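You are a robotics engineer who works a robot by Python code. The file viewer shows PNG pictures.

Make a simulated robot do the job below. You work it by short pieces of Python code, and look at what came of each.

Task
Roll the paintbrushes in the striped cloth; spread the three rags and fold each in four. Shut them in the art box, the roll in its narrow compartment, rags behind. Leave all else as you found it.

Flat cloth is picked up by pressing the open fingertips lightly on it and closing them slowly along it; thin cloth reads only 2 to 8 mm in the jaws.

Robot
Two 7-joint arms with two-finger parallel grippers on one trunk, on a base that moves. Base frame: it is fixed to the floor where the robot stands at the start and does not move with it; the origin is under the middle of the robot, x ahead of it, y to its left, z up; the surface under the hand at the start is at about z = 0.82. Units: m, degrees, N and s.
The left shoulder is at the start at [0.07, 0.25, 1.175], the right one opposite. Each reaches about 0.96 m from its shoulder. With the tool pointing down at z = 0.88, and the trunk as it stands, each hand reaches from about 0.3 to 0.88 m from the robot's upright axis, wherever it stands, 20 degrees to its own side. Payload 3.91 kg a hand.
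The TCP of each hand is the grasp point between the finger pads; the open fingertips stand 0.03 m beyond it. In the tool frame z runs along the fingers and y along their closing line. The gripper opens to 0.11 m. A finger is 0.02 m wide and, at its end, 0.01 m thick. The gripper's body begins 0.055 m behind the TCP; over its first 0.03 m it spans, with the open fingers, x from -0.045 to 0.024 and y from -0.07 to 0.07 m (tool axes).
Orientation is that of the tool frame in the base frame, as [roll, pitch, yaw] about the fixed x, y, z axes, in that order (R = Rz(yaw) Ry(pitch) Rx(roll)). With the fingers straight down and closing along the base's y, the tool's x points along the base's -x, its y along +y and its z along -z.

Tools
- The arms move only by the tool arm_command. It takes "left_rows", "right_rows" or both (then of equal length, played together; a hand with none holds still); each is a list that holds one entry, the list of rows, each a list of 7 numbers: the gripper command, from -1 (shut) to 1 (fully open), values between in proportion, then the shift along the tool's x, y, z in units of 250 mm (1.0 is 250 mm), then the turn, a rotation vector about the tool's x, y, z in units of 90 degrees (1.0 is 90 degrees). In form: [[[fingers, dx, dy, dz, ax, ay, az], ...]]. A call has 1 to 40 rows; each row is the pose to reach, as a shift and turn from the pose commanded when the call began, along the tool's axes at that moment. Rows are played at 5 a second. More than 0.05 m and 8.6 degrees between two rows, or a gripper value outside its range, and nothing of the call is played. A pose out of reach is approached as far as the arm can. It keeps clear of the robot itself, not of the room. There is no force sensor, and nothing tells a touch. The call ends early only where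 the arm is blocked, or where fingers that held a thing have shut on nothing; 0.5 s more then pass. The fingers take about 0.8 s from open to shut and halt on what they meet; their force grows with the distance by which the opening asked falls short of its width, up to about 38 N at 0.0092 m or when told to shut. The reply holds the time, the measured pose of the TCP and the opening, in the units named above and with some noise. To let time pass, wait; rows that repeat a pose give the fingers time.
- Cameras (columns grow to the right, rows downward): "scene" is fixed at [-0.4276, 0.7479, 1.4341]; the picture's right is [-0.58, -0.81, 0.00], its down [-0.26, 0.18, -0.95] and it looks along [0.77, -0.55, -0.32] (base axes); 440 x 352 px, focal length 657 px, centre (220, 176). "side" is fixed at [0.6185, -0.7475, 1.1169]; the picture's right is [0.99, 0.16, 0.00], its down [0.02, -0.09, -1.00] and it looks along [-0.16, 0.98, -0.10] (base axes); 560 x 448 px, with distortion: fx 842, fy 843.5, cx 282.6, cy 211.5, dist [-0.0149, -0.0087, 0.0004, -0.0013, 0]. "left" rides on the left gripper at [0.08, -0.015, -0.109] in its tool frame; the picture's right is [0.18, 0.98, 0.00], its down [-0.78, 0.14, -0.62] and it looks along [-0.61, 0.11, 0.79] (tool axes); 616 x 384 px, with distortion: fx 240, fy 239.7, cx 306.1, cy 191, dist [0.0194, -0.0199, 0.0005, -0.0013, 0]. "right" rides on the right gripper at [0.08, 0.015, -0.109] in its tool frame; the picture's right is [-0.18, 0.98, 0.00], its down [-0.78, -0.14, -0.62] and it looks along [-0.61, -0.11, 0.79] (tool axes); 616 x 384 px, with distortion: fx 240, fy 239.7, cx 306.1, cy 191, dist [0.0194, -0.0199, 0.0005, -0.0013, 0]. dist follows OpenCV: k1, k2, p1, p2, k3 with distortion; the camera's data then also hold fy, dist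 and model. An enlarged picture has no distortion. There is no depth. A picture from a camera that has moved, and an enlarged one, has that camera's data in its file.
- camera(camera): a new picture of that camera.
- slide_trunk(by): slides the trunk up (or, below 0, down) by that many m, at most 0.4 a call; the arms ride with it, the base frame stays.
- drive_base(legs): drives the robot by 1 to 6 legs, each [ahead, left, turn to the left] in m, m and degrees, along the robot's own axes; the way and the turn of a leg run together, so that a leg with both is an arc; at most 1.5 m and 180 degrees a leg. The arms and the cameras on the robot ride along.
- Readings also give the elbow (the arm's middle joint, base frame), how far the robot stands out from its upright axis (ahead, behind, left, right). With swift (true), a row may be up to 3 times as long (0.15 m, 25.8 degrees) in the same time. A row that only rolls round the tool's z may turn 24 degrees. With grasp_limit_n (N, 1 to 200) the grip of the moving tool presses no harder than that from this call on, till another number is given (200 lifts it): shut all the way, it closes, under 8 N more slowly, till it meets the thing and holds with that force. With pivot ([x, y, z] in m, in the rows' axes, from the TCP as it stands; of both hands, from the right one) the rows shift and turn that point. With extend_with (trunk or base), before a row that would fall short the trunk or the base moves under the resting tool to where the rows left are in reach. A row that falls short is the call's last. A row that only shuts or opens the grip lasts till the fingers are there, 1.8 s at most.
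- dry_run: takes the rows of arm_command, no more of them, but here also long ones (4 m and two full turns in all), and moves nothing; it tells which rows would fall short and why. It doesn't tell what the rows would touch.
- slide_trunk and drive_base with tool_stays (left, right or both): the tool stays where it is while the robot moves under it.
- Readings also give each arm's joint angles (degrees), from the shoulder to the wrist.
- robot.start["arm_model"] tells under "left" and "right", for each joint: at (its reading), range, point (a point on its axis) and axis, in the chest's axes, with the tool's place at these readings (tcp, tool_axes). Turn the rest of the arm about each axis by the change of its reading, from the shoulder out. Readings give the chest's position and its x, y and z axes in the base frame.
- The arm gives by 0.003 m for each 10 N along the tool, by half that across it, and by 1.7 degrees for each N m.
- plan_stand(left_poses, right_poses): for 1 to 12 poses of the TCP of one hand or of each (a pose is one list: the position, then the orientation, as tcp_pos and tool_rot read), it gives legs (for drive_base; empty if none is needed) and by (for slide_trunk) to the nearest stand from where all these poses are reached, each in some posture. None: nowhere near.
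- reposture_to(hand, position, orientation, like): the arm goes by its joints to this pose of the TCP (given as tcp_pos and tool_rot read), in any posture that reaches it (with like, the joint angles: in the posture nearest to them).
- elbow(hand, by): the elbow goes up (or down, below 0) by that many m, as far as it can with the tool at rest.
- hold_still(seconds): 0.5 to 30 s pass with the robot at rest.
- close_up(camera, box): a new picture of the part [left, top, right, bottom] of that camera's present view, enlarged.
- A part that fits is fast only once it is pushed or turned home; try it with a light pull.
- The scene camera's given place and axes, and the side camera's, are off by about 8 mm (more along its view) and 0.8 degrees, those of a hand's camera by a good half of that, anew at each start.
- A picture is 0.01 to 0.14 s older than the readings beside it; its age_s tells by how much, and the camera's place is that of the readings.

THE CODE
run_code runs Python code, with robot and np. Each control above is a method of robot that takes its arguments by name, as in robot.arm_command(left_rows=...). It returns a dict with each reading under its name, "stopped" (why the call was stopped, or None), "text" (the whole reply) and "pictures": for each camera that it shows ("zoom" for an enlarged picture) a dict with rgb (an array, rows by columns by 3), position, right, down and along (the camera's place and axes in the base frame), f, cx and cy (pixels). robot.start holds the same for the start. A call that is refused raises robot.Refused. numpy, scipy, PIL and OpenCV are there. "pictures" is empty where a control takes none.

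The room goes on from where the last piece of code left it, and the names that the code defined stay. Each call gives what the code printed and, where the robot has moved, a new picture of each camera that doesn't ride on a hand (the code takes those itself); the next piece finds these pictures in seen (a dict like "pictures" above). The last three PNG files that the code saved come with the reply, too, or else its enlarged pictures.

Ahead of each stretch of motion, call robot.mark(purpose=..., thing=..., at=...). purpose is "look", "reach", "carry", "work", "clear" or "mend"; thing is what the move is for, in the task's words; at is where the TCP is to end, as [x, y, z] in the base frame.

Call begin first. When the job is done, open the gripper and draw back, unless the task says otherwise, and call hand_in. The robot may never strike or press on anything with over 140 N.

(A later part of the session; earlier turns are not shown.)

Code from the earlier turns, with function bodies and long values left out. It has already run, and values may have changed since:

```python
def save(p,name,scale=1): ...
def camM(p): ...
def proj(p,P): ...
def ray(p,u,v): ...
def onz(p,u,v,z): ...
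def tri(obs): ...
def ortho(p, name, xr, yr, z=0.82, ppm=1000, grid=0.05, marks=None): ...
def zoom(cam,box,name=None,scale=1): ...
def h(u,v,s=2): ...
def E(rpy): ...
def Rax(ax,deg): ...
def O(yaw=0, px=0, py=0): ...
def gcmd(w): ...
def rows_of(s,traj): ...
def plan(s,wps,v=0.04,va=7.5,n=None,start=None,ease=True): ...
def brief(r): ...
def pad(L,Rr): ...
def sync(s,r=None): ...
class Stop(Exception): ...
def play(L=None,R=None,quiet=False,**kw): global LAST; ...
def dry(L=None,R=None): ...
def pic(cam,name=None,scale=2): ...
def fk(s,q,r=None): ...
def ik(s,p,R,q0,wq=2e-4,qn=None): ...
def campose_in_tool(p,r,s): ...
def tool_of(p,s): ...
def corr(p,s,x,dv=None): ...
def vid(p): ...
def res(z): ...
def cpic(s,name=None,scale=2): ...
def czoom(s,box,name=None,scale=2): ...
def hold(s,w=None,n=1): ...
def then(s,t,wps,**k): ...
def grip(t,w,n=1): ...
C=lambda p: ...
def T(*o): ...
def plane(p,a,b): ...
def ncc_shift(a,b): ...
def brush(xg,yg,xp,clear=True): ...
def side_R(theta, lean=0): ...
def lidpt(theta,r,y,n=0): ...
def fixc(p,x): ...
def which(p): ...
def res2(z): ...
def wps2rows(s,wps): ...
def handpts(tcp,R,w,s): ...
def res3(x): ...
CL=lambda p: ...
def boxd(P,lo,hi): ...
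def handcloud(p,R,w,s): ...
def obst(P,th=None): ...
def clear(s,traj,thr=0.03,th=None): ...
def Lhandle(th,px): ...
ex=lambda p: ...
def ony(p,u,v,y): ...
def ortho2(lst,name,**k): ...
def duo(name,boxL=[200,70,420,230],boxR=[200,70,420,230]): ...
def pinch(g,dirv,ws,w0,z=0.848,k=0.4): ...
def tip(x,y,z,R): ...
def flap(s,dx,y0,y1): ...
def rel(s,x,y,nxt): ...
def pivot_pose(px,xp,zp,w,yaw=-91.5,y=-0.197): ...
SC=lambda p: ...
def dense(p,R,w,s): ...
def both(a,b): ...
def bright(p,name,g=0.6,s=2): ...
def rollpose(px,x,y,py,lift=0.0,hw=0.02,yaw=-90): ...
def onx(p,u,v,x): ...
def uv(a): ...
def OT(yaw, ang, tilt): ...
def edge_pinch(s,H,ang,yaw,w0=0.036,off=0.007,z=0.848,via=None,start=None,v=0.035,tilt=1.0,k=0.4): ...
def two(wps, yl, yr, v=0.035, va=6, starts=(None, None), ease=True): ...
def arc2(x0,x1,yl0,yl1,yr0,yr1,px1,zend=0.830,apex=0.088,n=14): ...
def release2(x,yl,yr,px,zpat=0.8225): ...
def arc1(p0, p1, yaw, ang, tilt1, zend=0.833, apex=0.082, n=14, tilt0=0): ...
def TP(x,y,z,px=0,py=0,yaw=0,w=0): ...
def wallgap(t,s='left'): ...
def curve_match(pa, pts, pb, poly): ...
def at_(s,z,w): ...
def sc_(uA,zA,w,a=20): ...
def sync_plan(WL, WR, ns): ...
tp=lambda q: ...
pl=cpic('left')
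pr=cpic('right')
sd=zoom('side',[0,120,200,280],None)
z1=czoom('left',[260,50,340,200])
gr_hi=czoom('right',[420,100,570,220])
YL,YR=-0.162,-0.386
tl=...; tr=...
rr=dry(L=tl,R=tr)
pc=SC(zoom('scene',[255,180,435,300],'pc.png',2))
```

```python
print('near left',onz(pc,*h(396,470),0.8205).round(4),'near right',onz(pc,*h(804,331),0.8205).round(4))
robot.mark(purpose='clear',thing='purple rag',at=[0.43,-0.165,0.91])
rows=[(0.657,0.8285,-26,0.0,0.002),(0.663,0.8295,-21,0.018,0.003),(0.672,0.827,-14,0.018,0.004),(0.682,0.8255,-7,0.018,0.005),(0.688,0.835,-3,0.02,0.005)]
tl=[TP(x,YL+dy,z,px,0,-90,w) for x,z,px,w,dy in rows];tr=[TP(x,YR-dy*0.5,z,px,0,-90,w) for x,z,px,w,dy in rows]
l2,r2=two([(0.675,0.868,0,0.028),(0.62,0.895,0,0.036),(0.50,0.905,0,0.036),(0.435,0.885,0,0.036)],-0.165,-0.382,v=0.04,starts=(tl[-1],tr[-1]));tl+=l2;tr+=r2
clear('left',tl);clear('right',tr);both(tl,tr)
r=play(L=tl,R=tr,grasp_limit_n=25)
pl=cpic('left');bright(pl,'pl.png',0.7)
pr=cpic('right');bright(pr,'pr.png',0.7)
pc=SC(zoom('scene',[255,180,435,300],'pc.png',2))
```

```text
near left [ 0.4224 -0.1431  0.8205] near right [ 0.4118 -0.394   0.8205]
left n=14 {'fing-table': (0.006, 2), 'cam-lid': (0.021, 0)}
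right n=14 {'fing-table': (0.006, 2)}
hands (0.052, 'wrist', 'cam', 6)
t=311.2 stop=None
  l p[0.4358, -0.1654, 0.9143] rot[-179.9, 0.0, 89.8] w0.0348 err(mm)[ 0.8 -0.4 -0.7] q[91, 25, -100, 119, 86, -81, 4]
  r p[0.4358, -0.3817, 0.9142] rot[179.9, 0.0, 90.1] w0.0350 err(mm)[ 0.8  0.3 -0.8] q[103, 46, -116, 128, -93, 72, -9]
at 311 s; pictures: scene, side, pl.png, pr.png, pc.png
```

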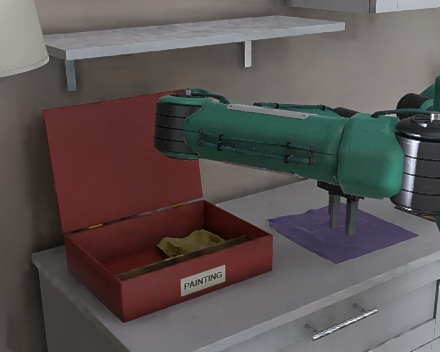

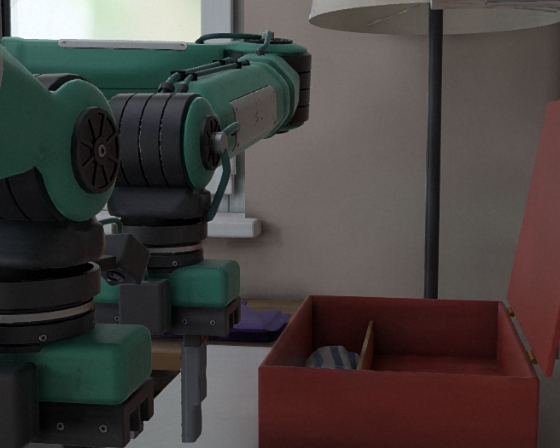

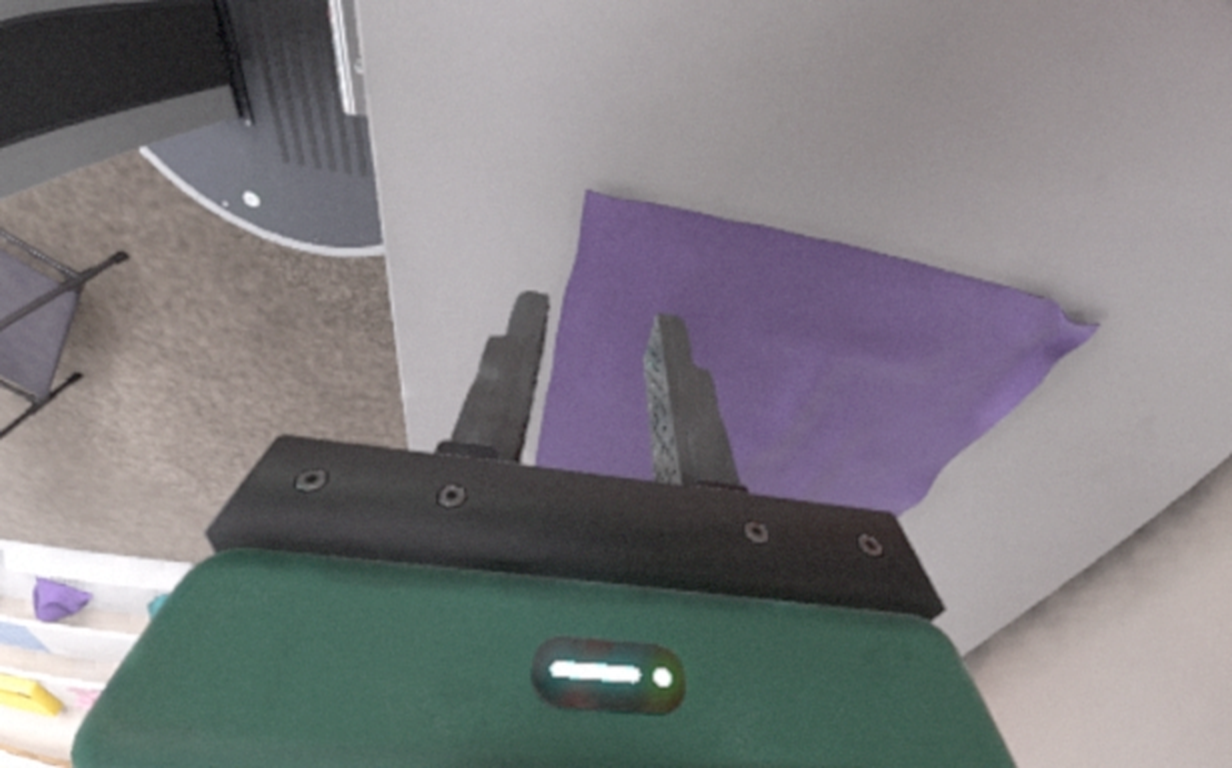

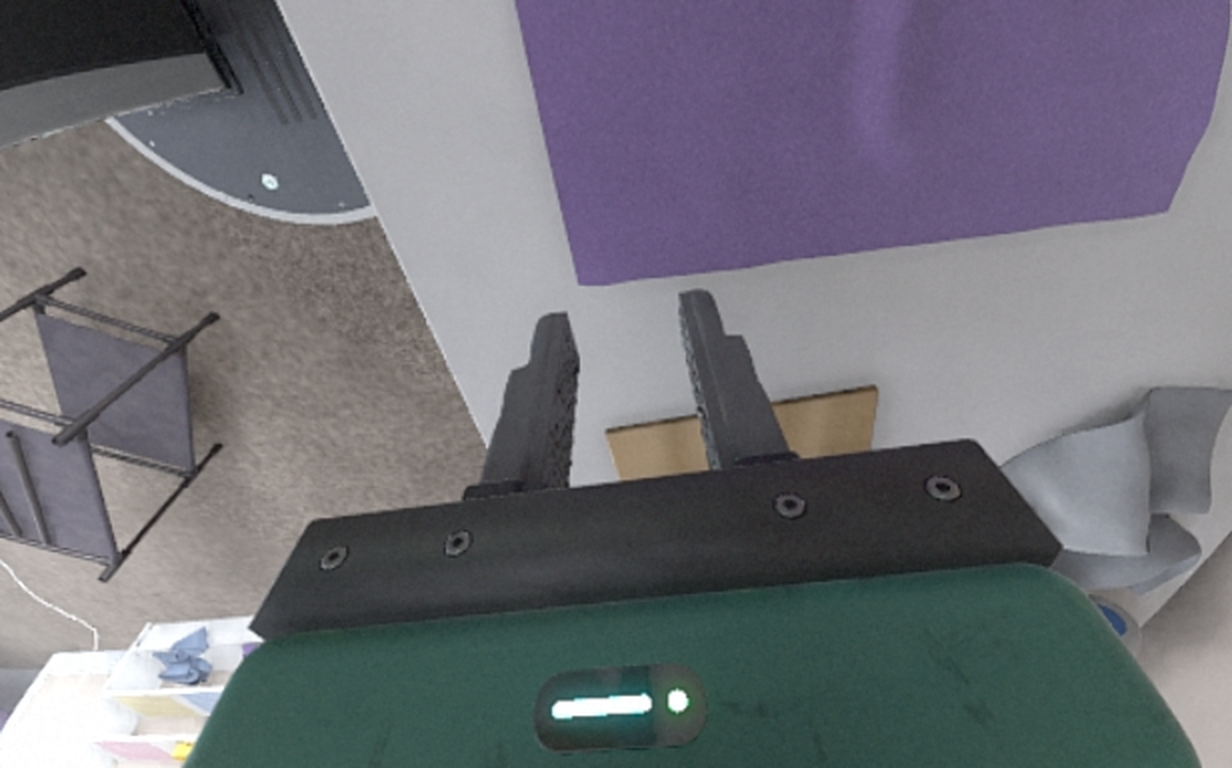

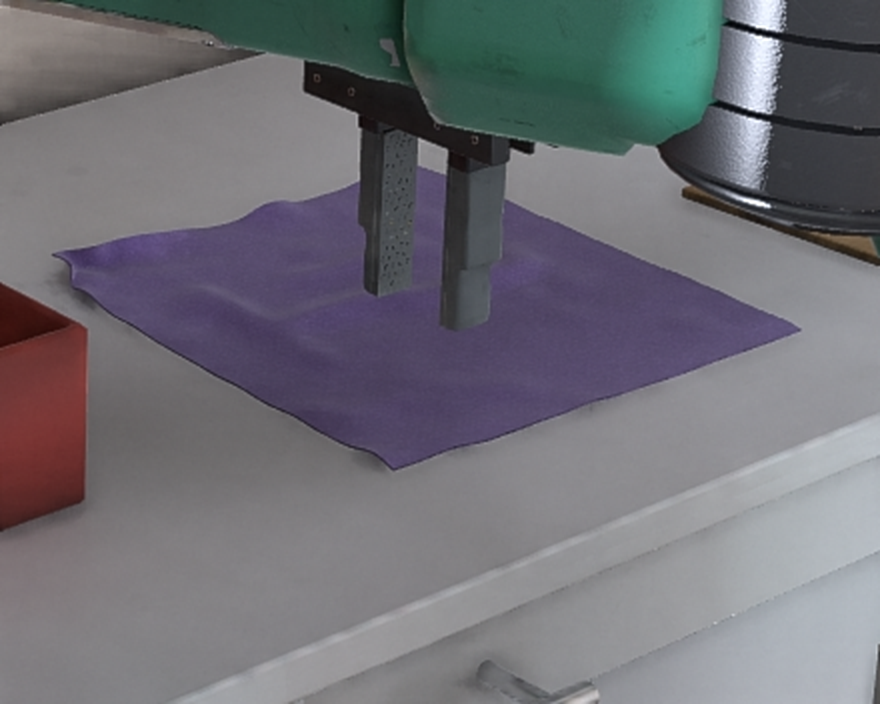

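```python
print('NL',onz(pl,*h(587,190),0.8205).round(4),onz(pl,*h(580,238),0.8205).round(4),onz(pl,*h(565,295),0.8205).round(4),'NR',onz(pr,*h(578,285),0.8205).round(4),onz(pr,*h(568,240),0.8205).round(4))
print('FL',tri([(pl,*h(1099,324)),(pc,*h(52,255))])[0].round(4),onz(pl,*h(1000,288),0.8205).round(4),'FR',onz(pr,*h(1168,211),0.821).round(4),onz(pl,*h(943,468),0.8205).round(4))
ortho2([(pl,(0.38,0.72),(-0.30,-0.12)),(pr,(0.38,0.72),(-0.44,-0.28)),(pc,(0.38,0.72),(-0.44,-0.12))],'o.png',z=0.8205,ppm=2000,grid=0.05)
```

```text
NL [ 0.4249 -0.1415  0.8205] [ 0.4248 -0.1622  0.8205] [ 0.4216 -0.1912  0.8205] NR [ 0.414  -0.3933  0.8205] [ 0.4145 -0.3718  0.8205]
FL [ 0.6632 -0.1526  0.8351] [ 0.6205 -0.1502  0.8205] FR [ 0.6671 -0.4029  0.821 ] [ 0.6692 -0.2682  0.8205]
at 311 s; pictures: o.png
```

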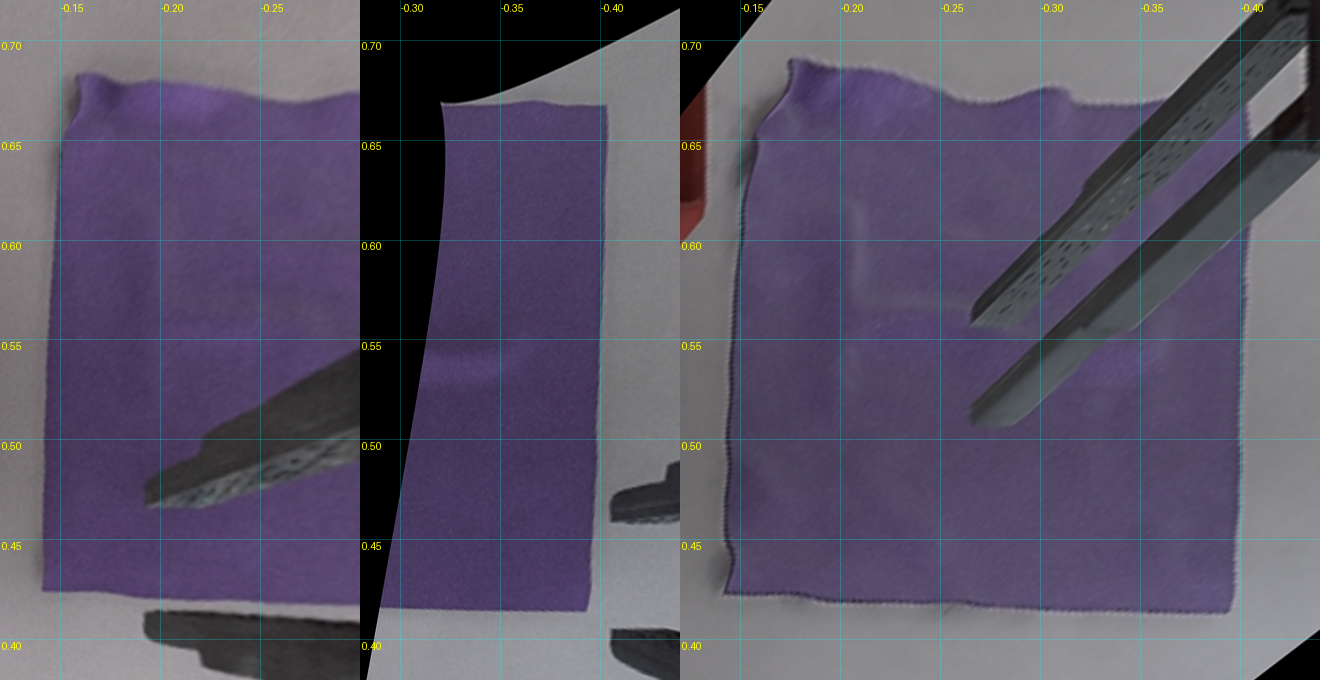

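```python
robot.mark(purpose='reach',thing='purple rag',at=[0.447,-0.16,0.85])
tl=edge_pinch('left',(0.4235,-0.160),-2,-92,off=0.008);tr=edge_pinch('right',(0.4145,-0.375),-2,-92)
print(len(tl),len(tr));both(tl,tr)
r=play(L=tl,R=tr,grasp_limit_n=25)
a,b=duo('d.png')
```

```text
10 10
hands (0.05, 'wrist', 'cam', 1)
t=313.5 stop=None
  l p[0.4455, -0.1609, 0.85] rot[178.8, -0.3, 87.8] w0.0025 err(mm)[-0.3 -0.1  2. ] q[86, 25, -106, 116, 77, -77, 2]
  r p[0.4371, -0.3748, 0.8499] rot[178.8, -0.3, 88.1] w0.0025 err(mm)[-0.7  1.   1.9] q[96, 43, -119, 126, -103, 67, -4]
at 314 s; pictures: scene, side, d.png
```

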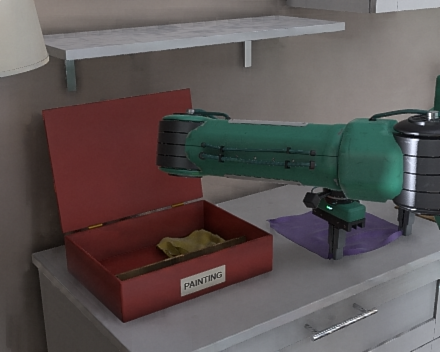

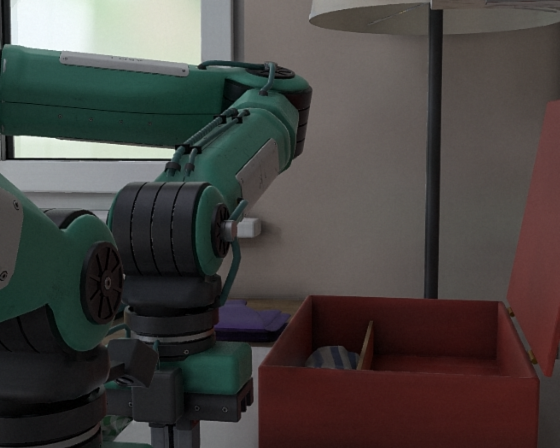

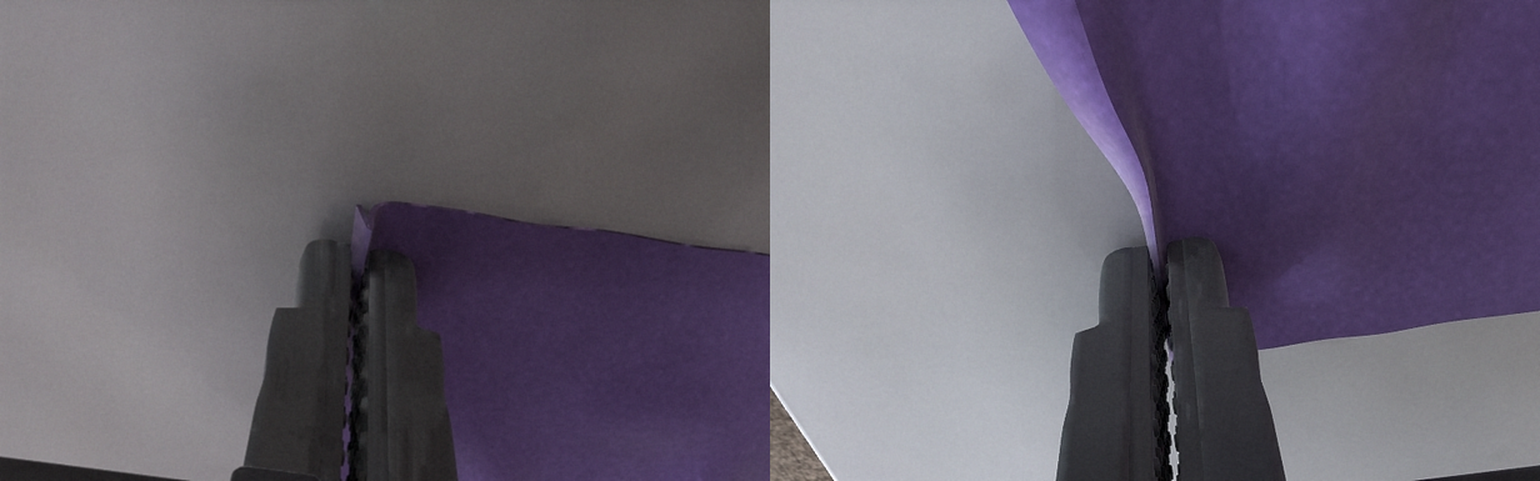

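```python
robot.mark(purpose='work',thing='purple rag',at=[0.662,-0.169,0.857])
eL=(0.649,-0.1685);eR=(0.642,-0.3855)
tl=arc1((0.446,-0.161),eL,-92,-2,27,zend=0.831,apex=0.082,tilt0=1);tr=arc1((0.438,-0.376),eR,-92,-2,27,zend=0.831,apex=0.082,tilt0=1)
clear('left',tl);both(tl,tr)
r=play(L=tl,R=tr,grasp_limit_n=25)
a,b=duo('d.png',[150,0,470,260],[150,0,470,260])
pc=SC(zoom('scene',[255,180,385,270],'pc.png',2))
```

```text
left n=14 {'fing-table': (0.01, 13)}
hands (0.05, 'wrist', 'cam', 0)
t=316.9 stop=None
  l p[0.6641, -0.1691, 0.8575] rot[-153.1, -0.3, 87.9] w0.0025 err(mm)[ 1.5 -0.1 -0.2] q[81, 4, -97, 47, 106, -99, -50]
  r p[0.6558, -0.3855, 0.8575] rot[-153.0, -0.3, 87.9] w0.0025 err(mm)[ 0.2  0.5 -0.2] q[88, 22, -110, 61, -65, 92, -53]
at 317 s; pictures: scene, side, d.png, pc.png
```

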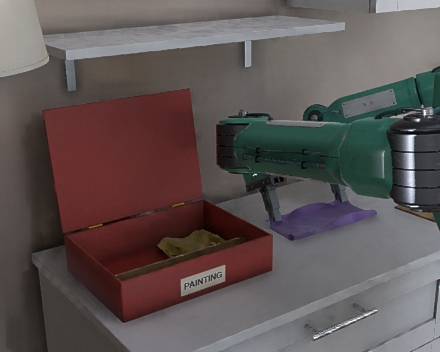

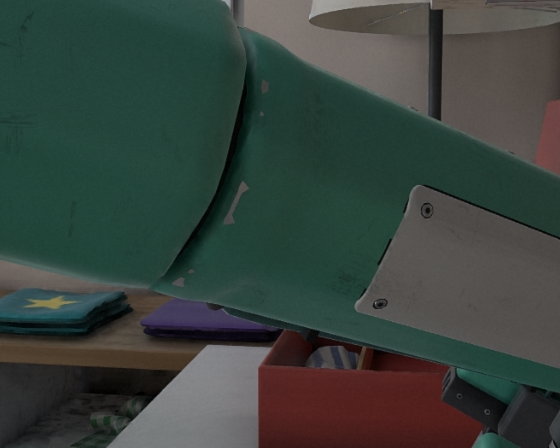

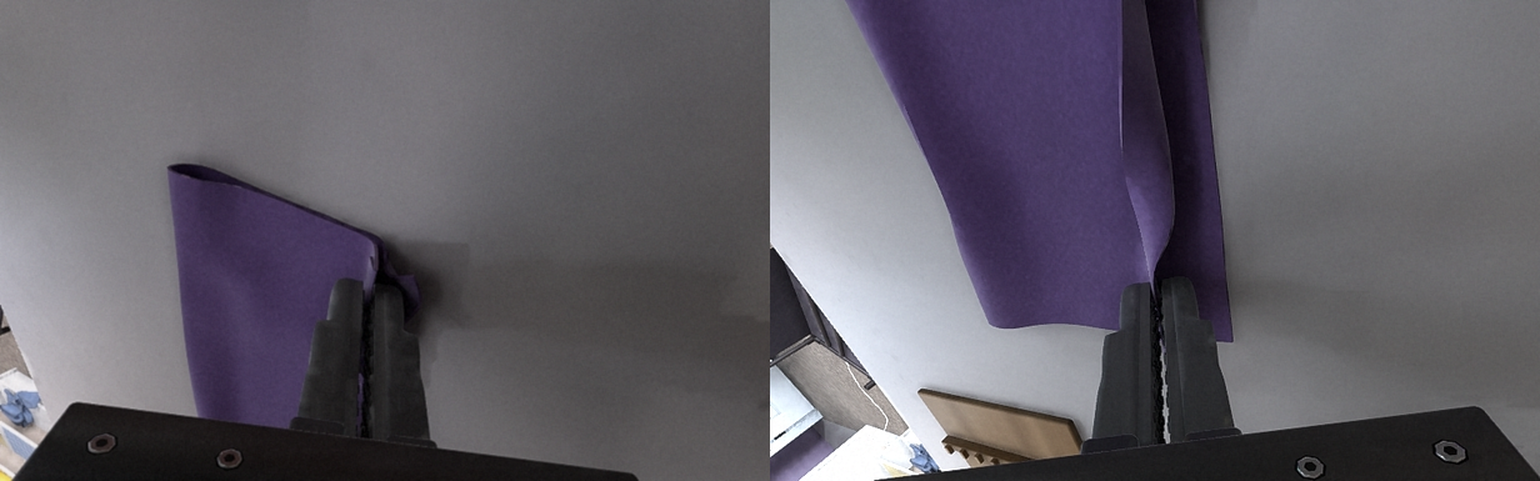

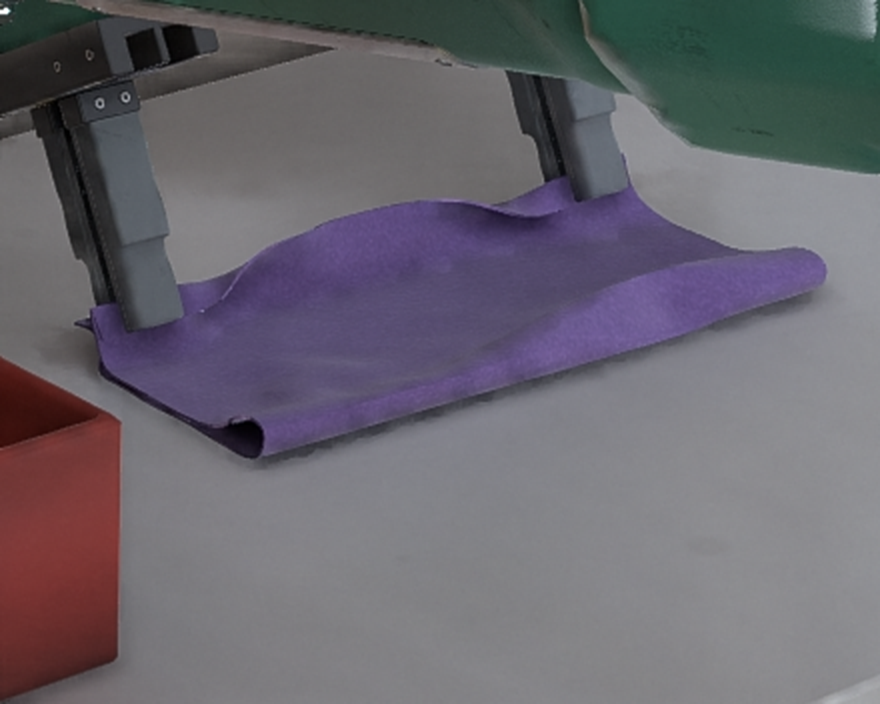

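```python
def rel(e,yaw,ang,px,dy=0,z0=0.831):
    rows=[(0.002,z0-0.0015,px,0.0),(0.010,z0,px*0.78,0.018),(0.020,z0-0.002,px*0.52,0.018),(0.030,z0-0.004,px*0.27,0.018),(0.037,z0+0.004,px*0.1,0.02)]
    d=uv(ang);n_=uv(ang+90);out=[]
    for s,z,p,w in rows:
        Rr=OT(yaw,ang,-p);q=np.array([e[0],e[1],0])+d*s+n_*dy;out.append((tip(q[0],q[1],z,Rr),Rr,w))
    return out
robot.mark(purpose='clear',thing='purple rag',at=[0.68,-0.168,0.865])
r=play(L=rel(eL,-92,-2,27,0.001),R=rel(eR,-92,-2,27,-0.001),grasp_limit_n=25,quiet=True)
robot.mark(purpose='reach',thing='purple rag',at=[0.607,-0.38,0.85])
tl=plan('left',[(np.array([0.67,-0.155,0.91]),O(-88),0.025),(np.array([0.615,-0.07,0.965]),O(-70),0.04),(np.array([0.57,0.15,0.975]),O(-10),0.044)],v=0.04)
tr=plan('right',[(np.array([0.67,-0.386,0.90]),O(-86),0.025),(np.array([0.63,-0.39,0.925]),O(-50),0.036),(np.array([0.60,-0.39,0.92]),O(-2),0.038)],v=0.04)
clear('left',tl);clear('right',tr);d_=both(tl,tr);assert d_>0.03
r=play(L=tl,R=tr)
pr=cpic('right');bright(pr,'pr.png',0.7)
pl=czoom('left',[100,120,320,260]);bright(pl,'pl.png',0.6)
pc=SC(zoom('scene',[255,175,385,265],'pc.png',2))
```

```text
left n=14 {}
right n=14 {}
hands (0.057, 'wrist', 'cam', 0)
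t=322.6 stop=None
  l p[0.5708, 0.1507, 0.975] rot[-179.9, 0.0, 170.1] w0.0431 err(mm)[0.8 0.7 0. ] q[99, 60, -102, 104, 93, -85, 33]
  r p[0.6007, -0.3897, 0.919] rot[179.8, -0.1, 178.1] w0.0376 err(mm)[ 0.7  0.3 -1. ] q[99, 38, -110, 98, -85, 74, -120]
at 323 s; pictures: scene, side, pr.png, pl.png, pc.png
```

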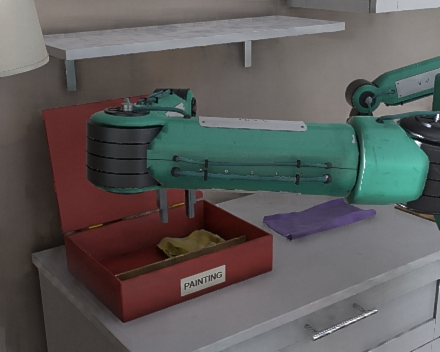

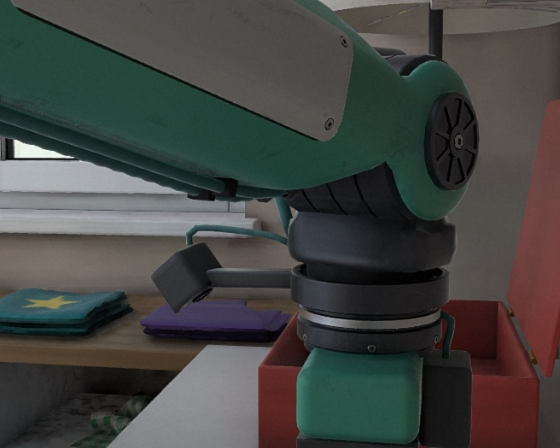

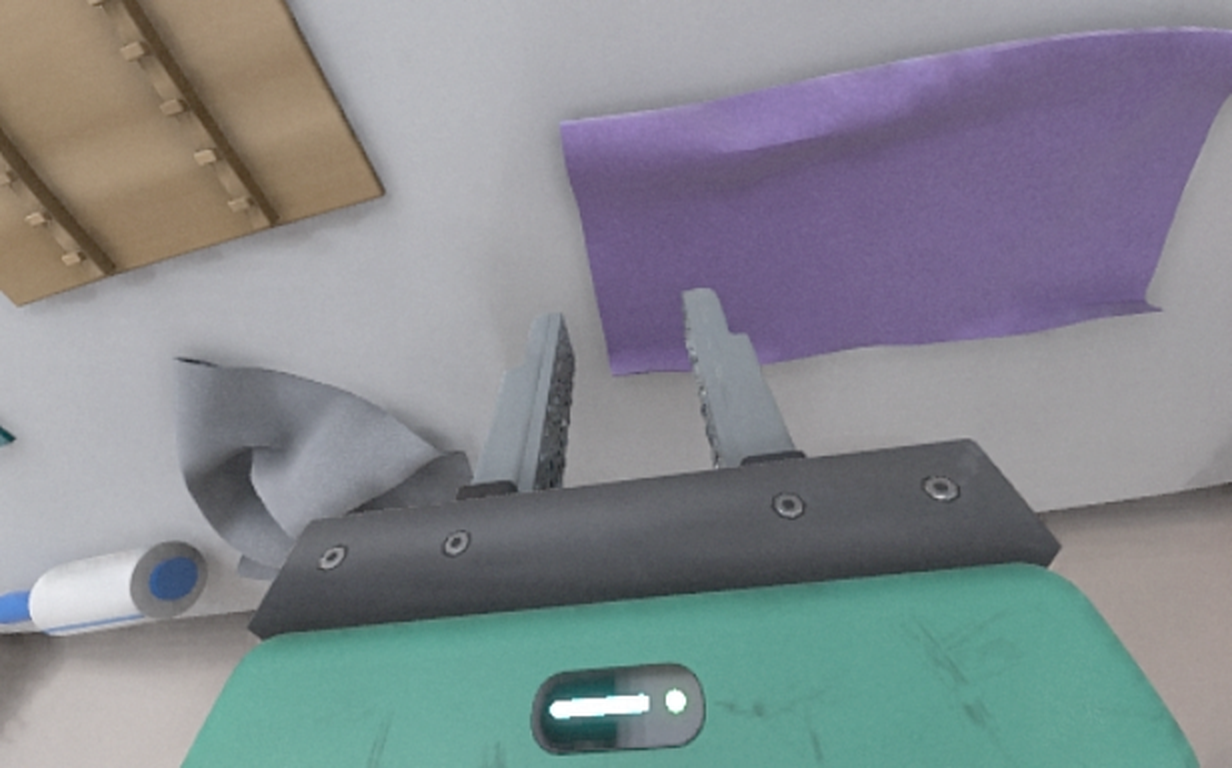

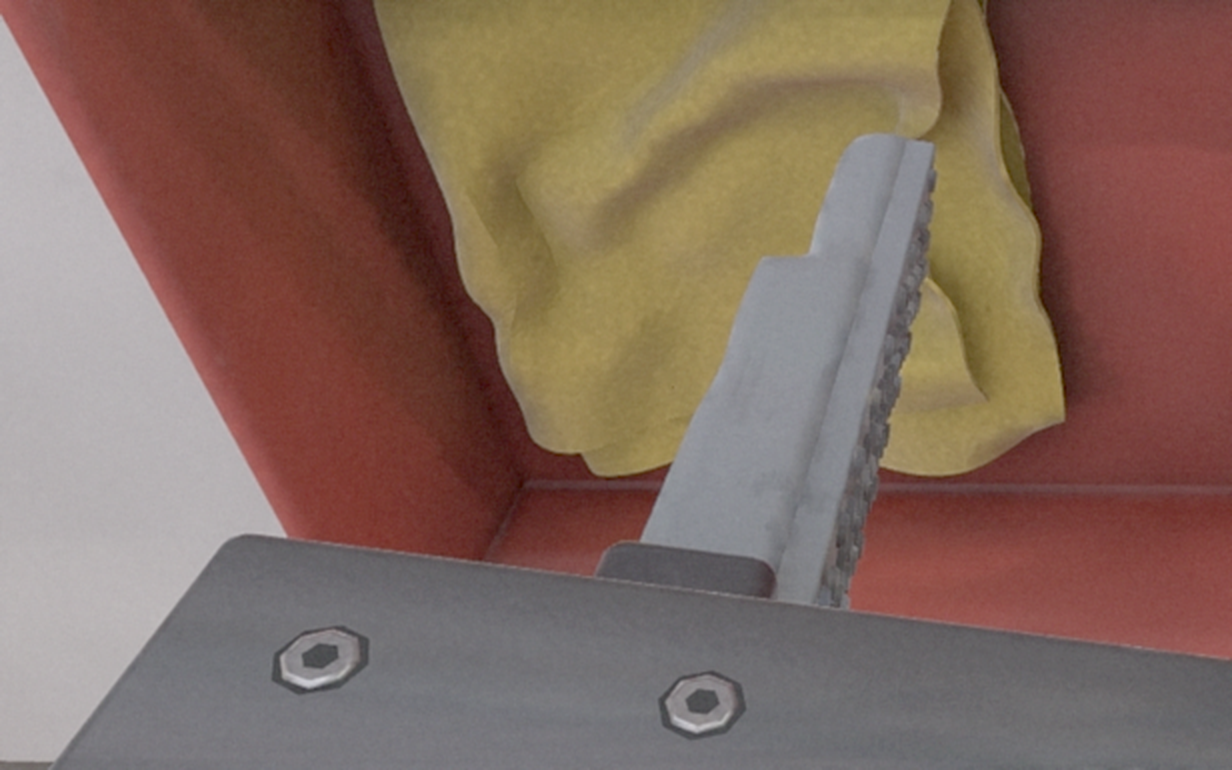

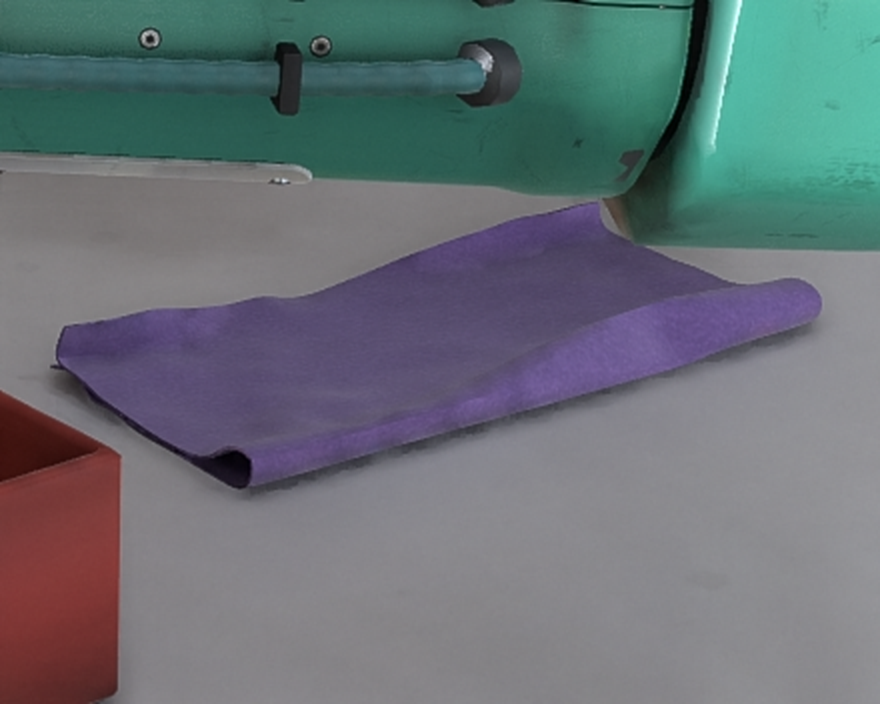

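```python
for nm,p,(u,v),z in [('R near',pr,(561,124),0.828),('R mid',pr,(588,250),0.822),('R far',pr,(608,355),0.822),('L far',pr,(1146,299),0.826),('L mid',pr,(1190,178),0.822),('far mid',pr,(880,345),0.823),('near mid',pr,(900,62),0.829),('near L',pr,(1180,27),0.829),
   ('L near sc',pc,(245,488),0.821),('L mid sc',pc,(150,437),0.821)]:
    print(nm,onz(p,*h(u,v),z).round(4))
Hm=onz(pr,*h(588,250),0.822)
tr=edge_pinch('right',(0.603,Hm[1]-0.0005),88,-2,w0=0.038,tilt=1.8,z=0.8483)
r=play(R=tr,grasp_limit_n=25)
z1=czoom('right',[200,20,420,220],None);bright(z1,'z1.png',0.7)
```

```text
R near [ 0.5474 -0.4017  0.828 ]
R mid [ 0.5987 -0.4046  0.822 ]
R far [ 0.6557 -0.4082  0.822 ]
L far [ 0.6757 -0.1523  0.826 ]
L mid [ 0.6198 -0.152   0.822 ]
far mid [ 0.6784 -0.2724  0.823 ]
near mid [ 0.5534 -0.2824  0.829 ]
near L [ 0.5588 -0.1845  0.829 ]
L near sc [ 0.5655 -0.1468  0.821 ]
L mid sc [ 0.6157 -0.1484  0.821 ]
t=324.9 stop=None
  l p[0.5705, 0.1497, 0.9755] rot[-179.9, 0.0, 170.1] w0.0431 err(mm)[ 0.5 -0.3  0.5] q[100, 60, -103, 104, 94, -85, 33]
  r p[0.6044, -0.3805, 0.8498] rot[178.1, -0.1, 178.0] w0.0057 err(mm)[ 0.5 -0.1  1.5] q[93, 36, -112, 95, -88, 67, -120]
at 325 s; pictures: scene, side, z1.png
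```

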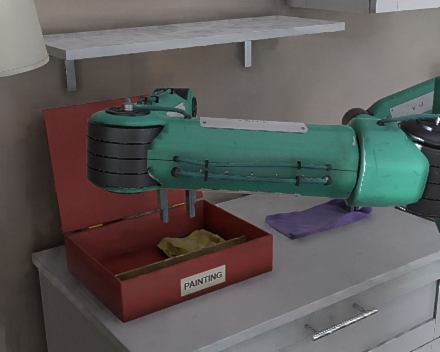

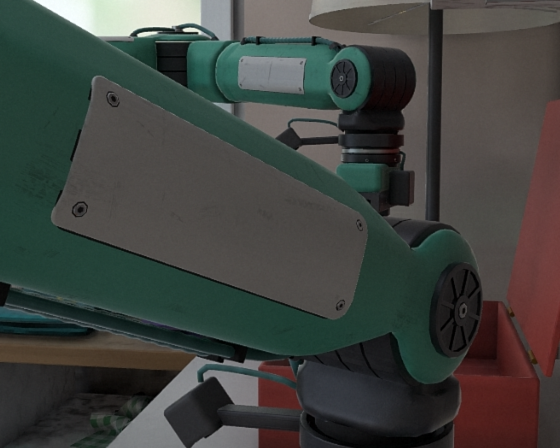

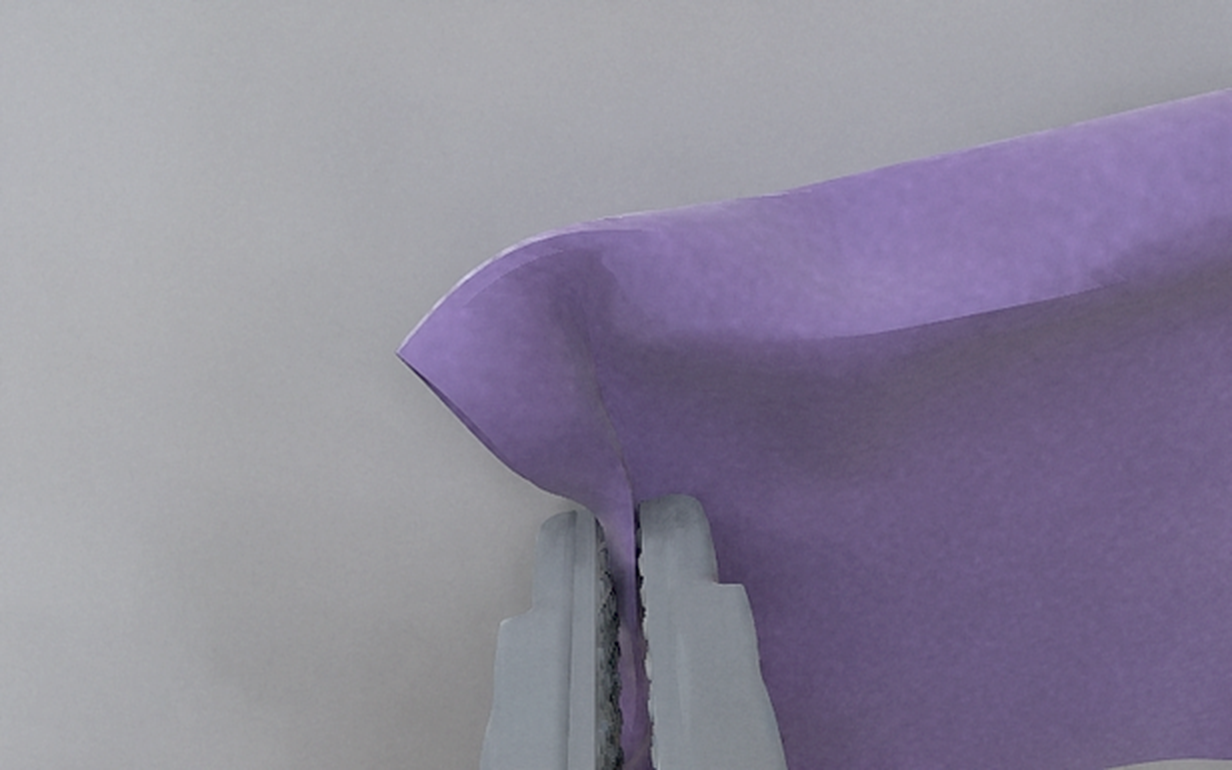

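```python
robot.mark(purpose='work',thing='purple rag',at=[0.615,-0.163,0.86])
e2=(0.615,-0.177)
F2=arc1((0.604,-0.379),e2,-2,88,30,zend=0.835,apex=0.078,tilt0=1.8)
clear('right',F2,0.04);d_=both(hold('left'),F2);assert d_>0.03
r=play(R=F2,grasp_limit_n=25)
pr=cpic('right');bright(pr,'pr.png',0.7)
pc=SC(zoom('scene',[255,175,385,265],'pc.png',2))
```

```text
right n=14 {'fing-table': (0.014, 13), 'body-box': (0.031, 13)}
hands (0.086, 'body', 'wrist', 13)
t=328.5 stop=None
  l p[0.5705, 0.1498, 0.9752] rot[-179.9, 0.0, 170.1] w0.0431 err(mm)[ 0.5 -0.2  0.2] q[100, 60, -103, 104, 94, -85, 33]
  r p[0.6155, -0.1616, 0.8612] rot[-150.1, 0.1, 178.2] w0.0047 err(mm)[-0.   0.4  0.2] q[92, -8, -118, 63, -85, 94, -109]
at 328 s; pictures: scene, side, pr.png, pc.png
```

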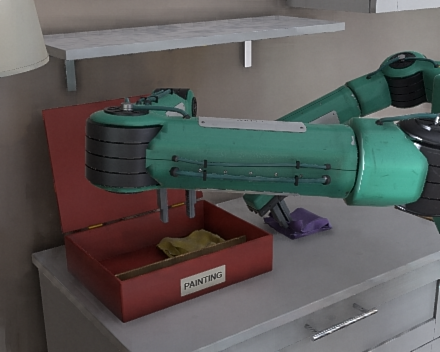

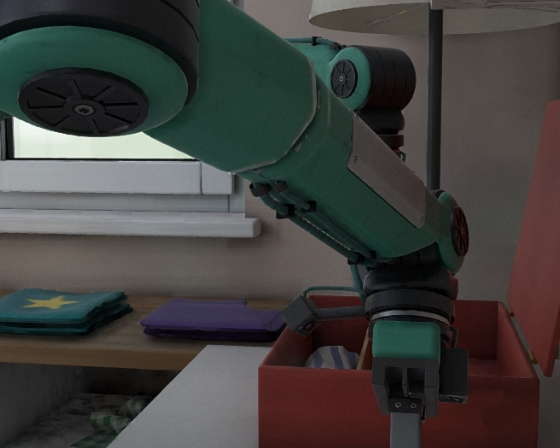

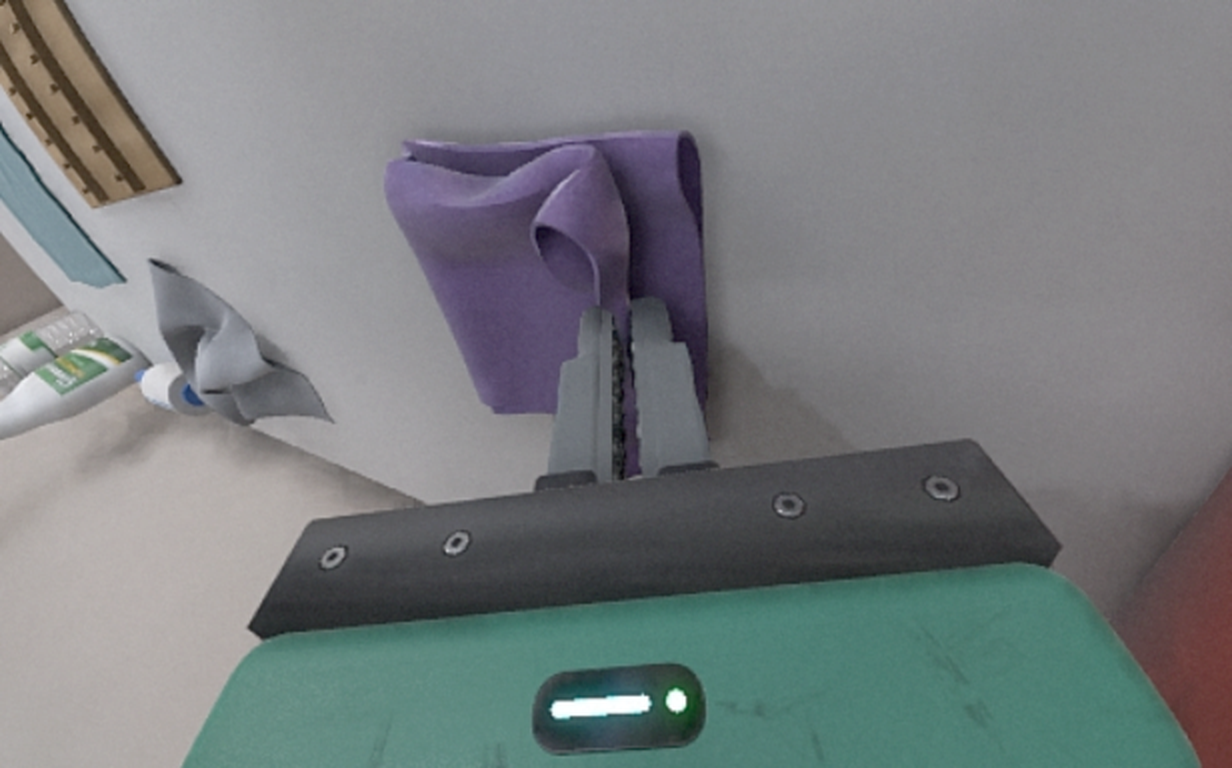

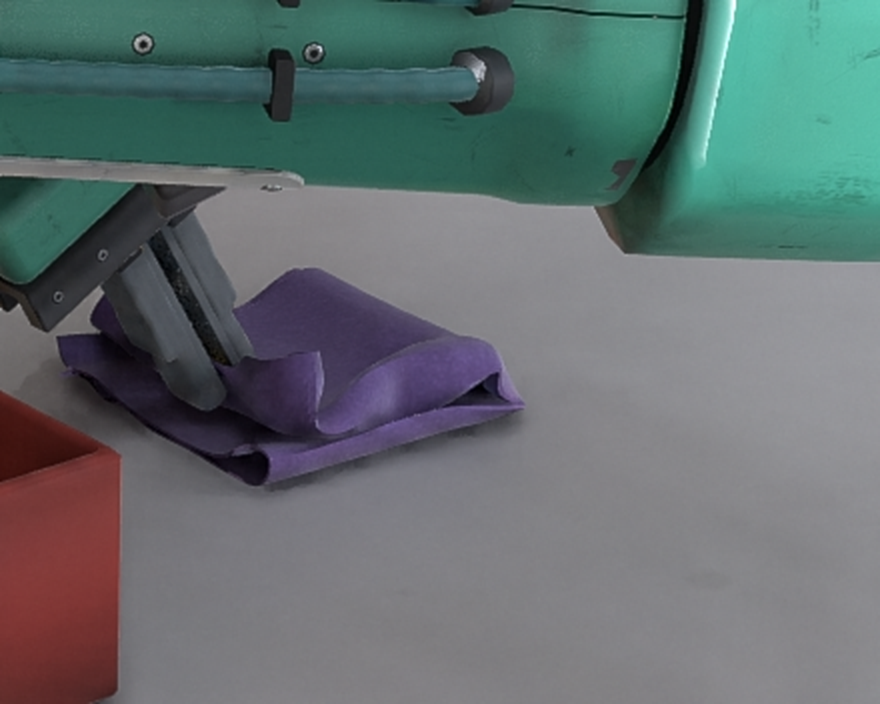

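```python
print('spine near',onz(pc,*h(523,406),0.822).round(4),'bottom near',onz(pc,*h(260,485),0.821).round(4),'spine far',onz(pr,*h(493,412),0.828).round(4))
rows=[(-0.172,0.834,30,0.0),(-0.165,0.837,26,0.016),(-0.157,0.837,19,0.024),(-0.148,0.835,12,0.024)]
t=[(tip(0.6155,y,z,OT(-2,88,-a)),OT(-2,88,-a),w) for y,z,a,w in rows]
r=play(R=t,grasp_limit_n=25)
pr=cpic('right');bright(pr,'pr.png',0.7)
pc=SC(zoom('scene',[255,175,385,265],'pc.png',2))
```

```text
spine near [ 0.5576 -0.2657  0.822 ] bottom near [ 0.5643 -0.1523  0.821 ] spine far [ 0.6865 -0.2792  0.828 ]
t=330.3 stop=None
  l p[0.5706, 0.1501, 0.9751] rot[-179.8, 0.0, 170.1] w0.0431 err(mm)[0.6 0.1 0.1] q[100, 60, -103, 104, 94, -85, 33]
  r p[0.616, -0.1413, 0.8638] rot[-167.8, -0.1, 178.2] w0.0239 err(mm)[ 0.3  0.5 -0.5] q[92, -2, -112, 70, -84, 82, -108]
at 330 s; pictures: scene, side, pr.png, pc.png
```

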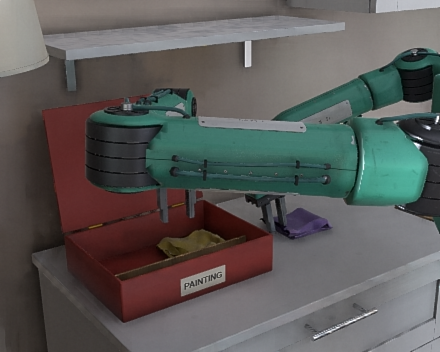

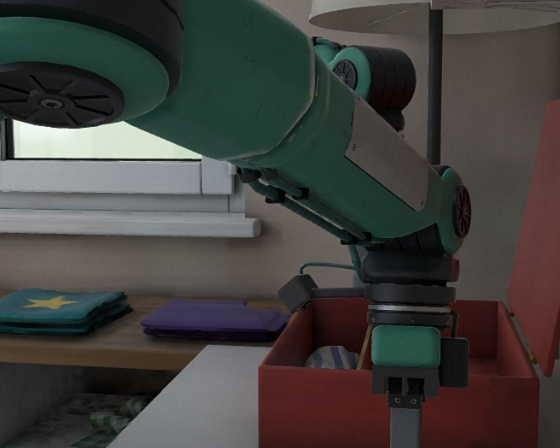

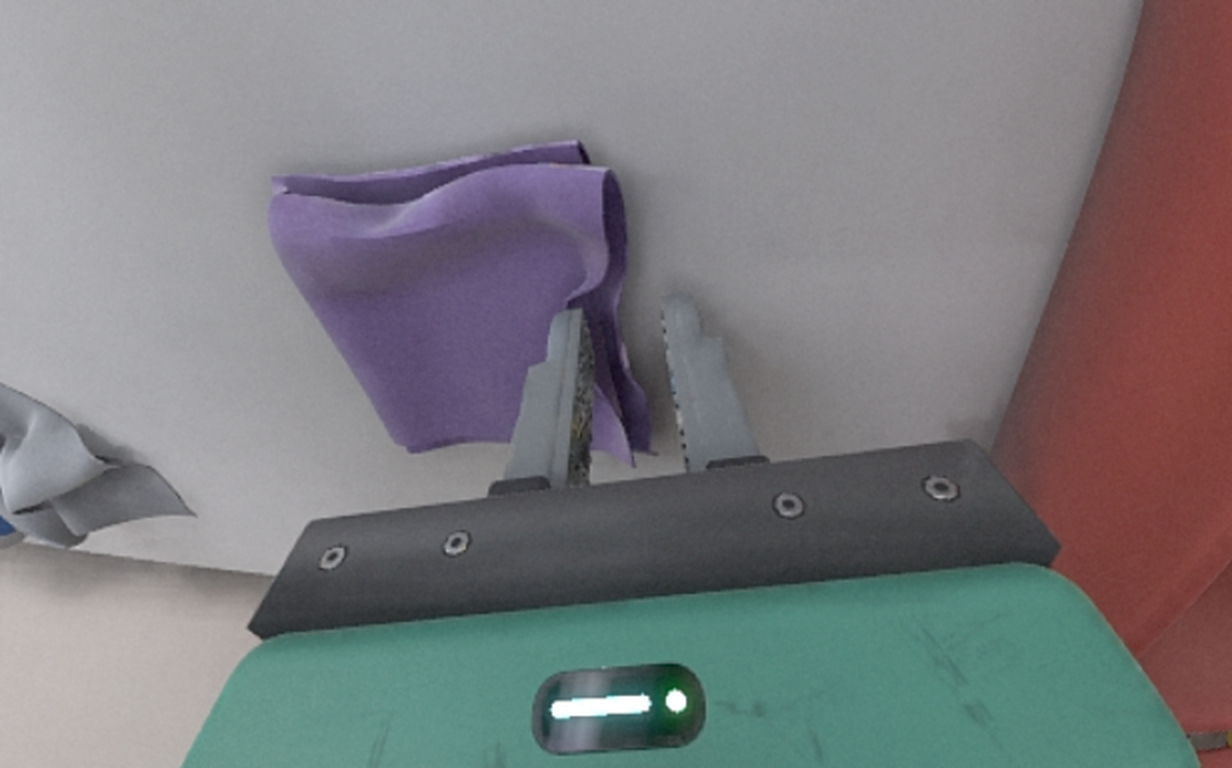

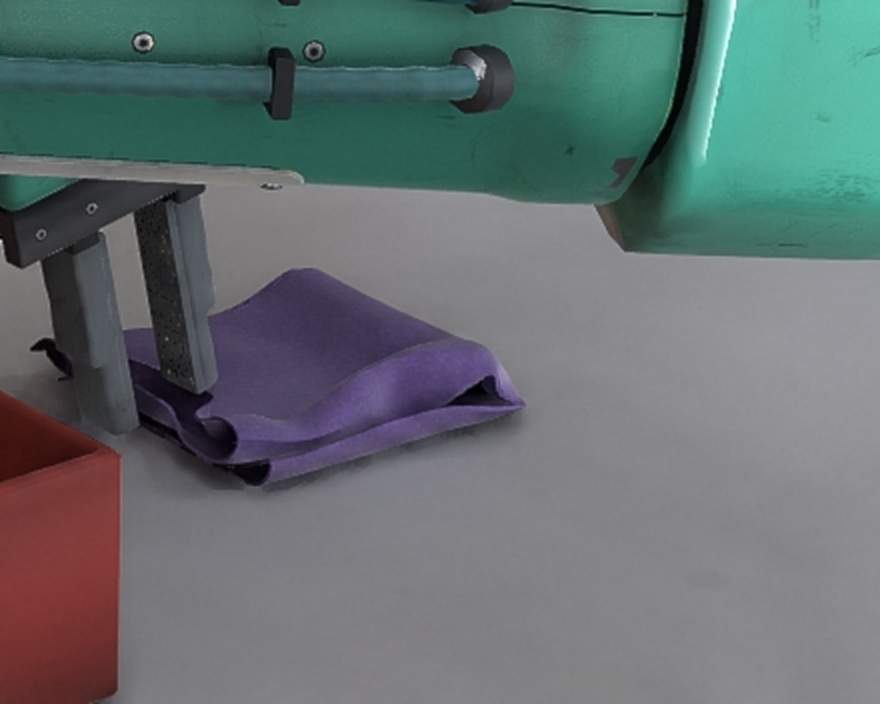

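```python
robot.mark(purpose='reach',thing='purple rag',at=[0.59,-0.205,0.85])
tr=plan('right',[(np.array([0.618,-0.135,0.905]),OT(-2,88,-5),0.03),(np.array([0.66,-0.30,0.95]),O(0),0.036),(np.array([0.735,-0.52,0.94]),O(0),0.036)],v=0.042)
tl=hold('left',n=1)+plan('left',[(np.array([0.565,0.0,0.975]),O(-40),0.05),(np.array([0.57,-0.14,0.955]),O(-75),0.054),(np.array([0.578,-0.195,0.92]),O(-90),0.054)],v=0.038)
clear('left',tl);clear('right',tr);d_=both(tl,tr);rr=dry(L=tl,R=tr)
assert d_>0.03 and 'every row' in rr['text']
r=play(L=tl,R=tr)
pr=cpic('right');bright(pr,'pr.png',0.7)
pl=czoom('left',[200,20,480,230]);bright(pl,'pl.png',0.7)
pc=SC(zoom('scene',[255,185,345,255],'pc.png',2))
```

```text
left n=13 {}
right n=12 {}
hands (0.127, 'body', 'body', 1)
every row is in reach
t=334.1 stop=None
  l p[0.5781, -0.1951, 0.9201] rot[-179.9, -0.3, 90.0] w0.0522 err(mm)[ 0.1 -0.1  0.1] q[93, 18, -101, 92, 92, -80, -15]
  r p[0.735, -0.5195, 0.9396] rot[179.9, 0.0, 179.8] w0.0369 err(mm)[-0.   0.5 -0.4] q[96, 37, -107, 67, -80, 80, -151]
at 334 s; pictures: scene, side, pr.png, pl.png, pc.png
```

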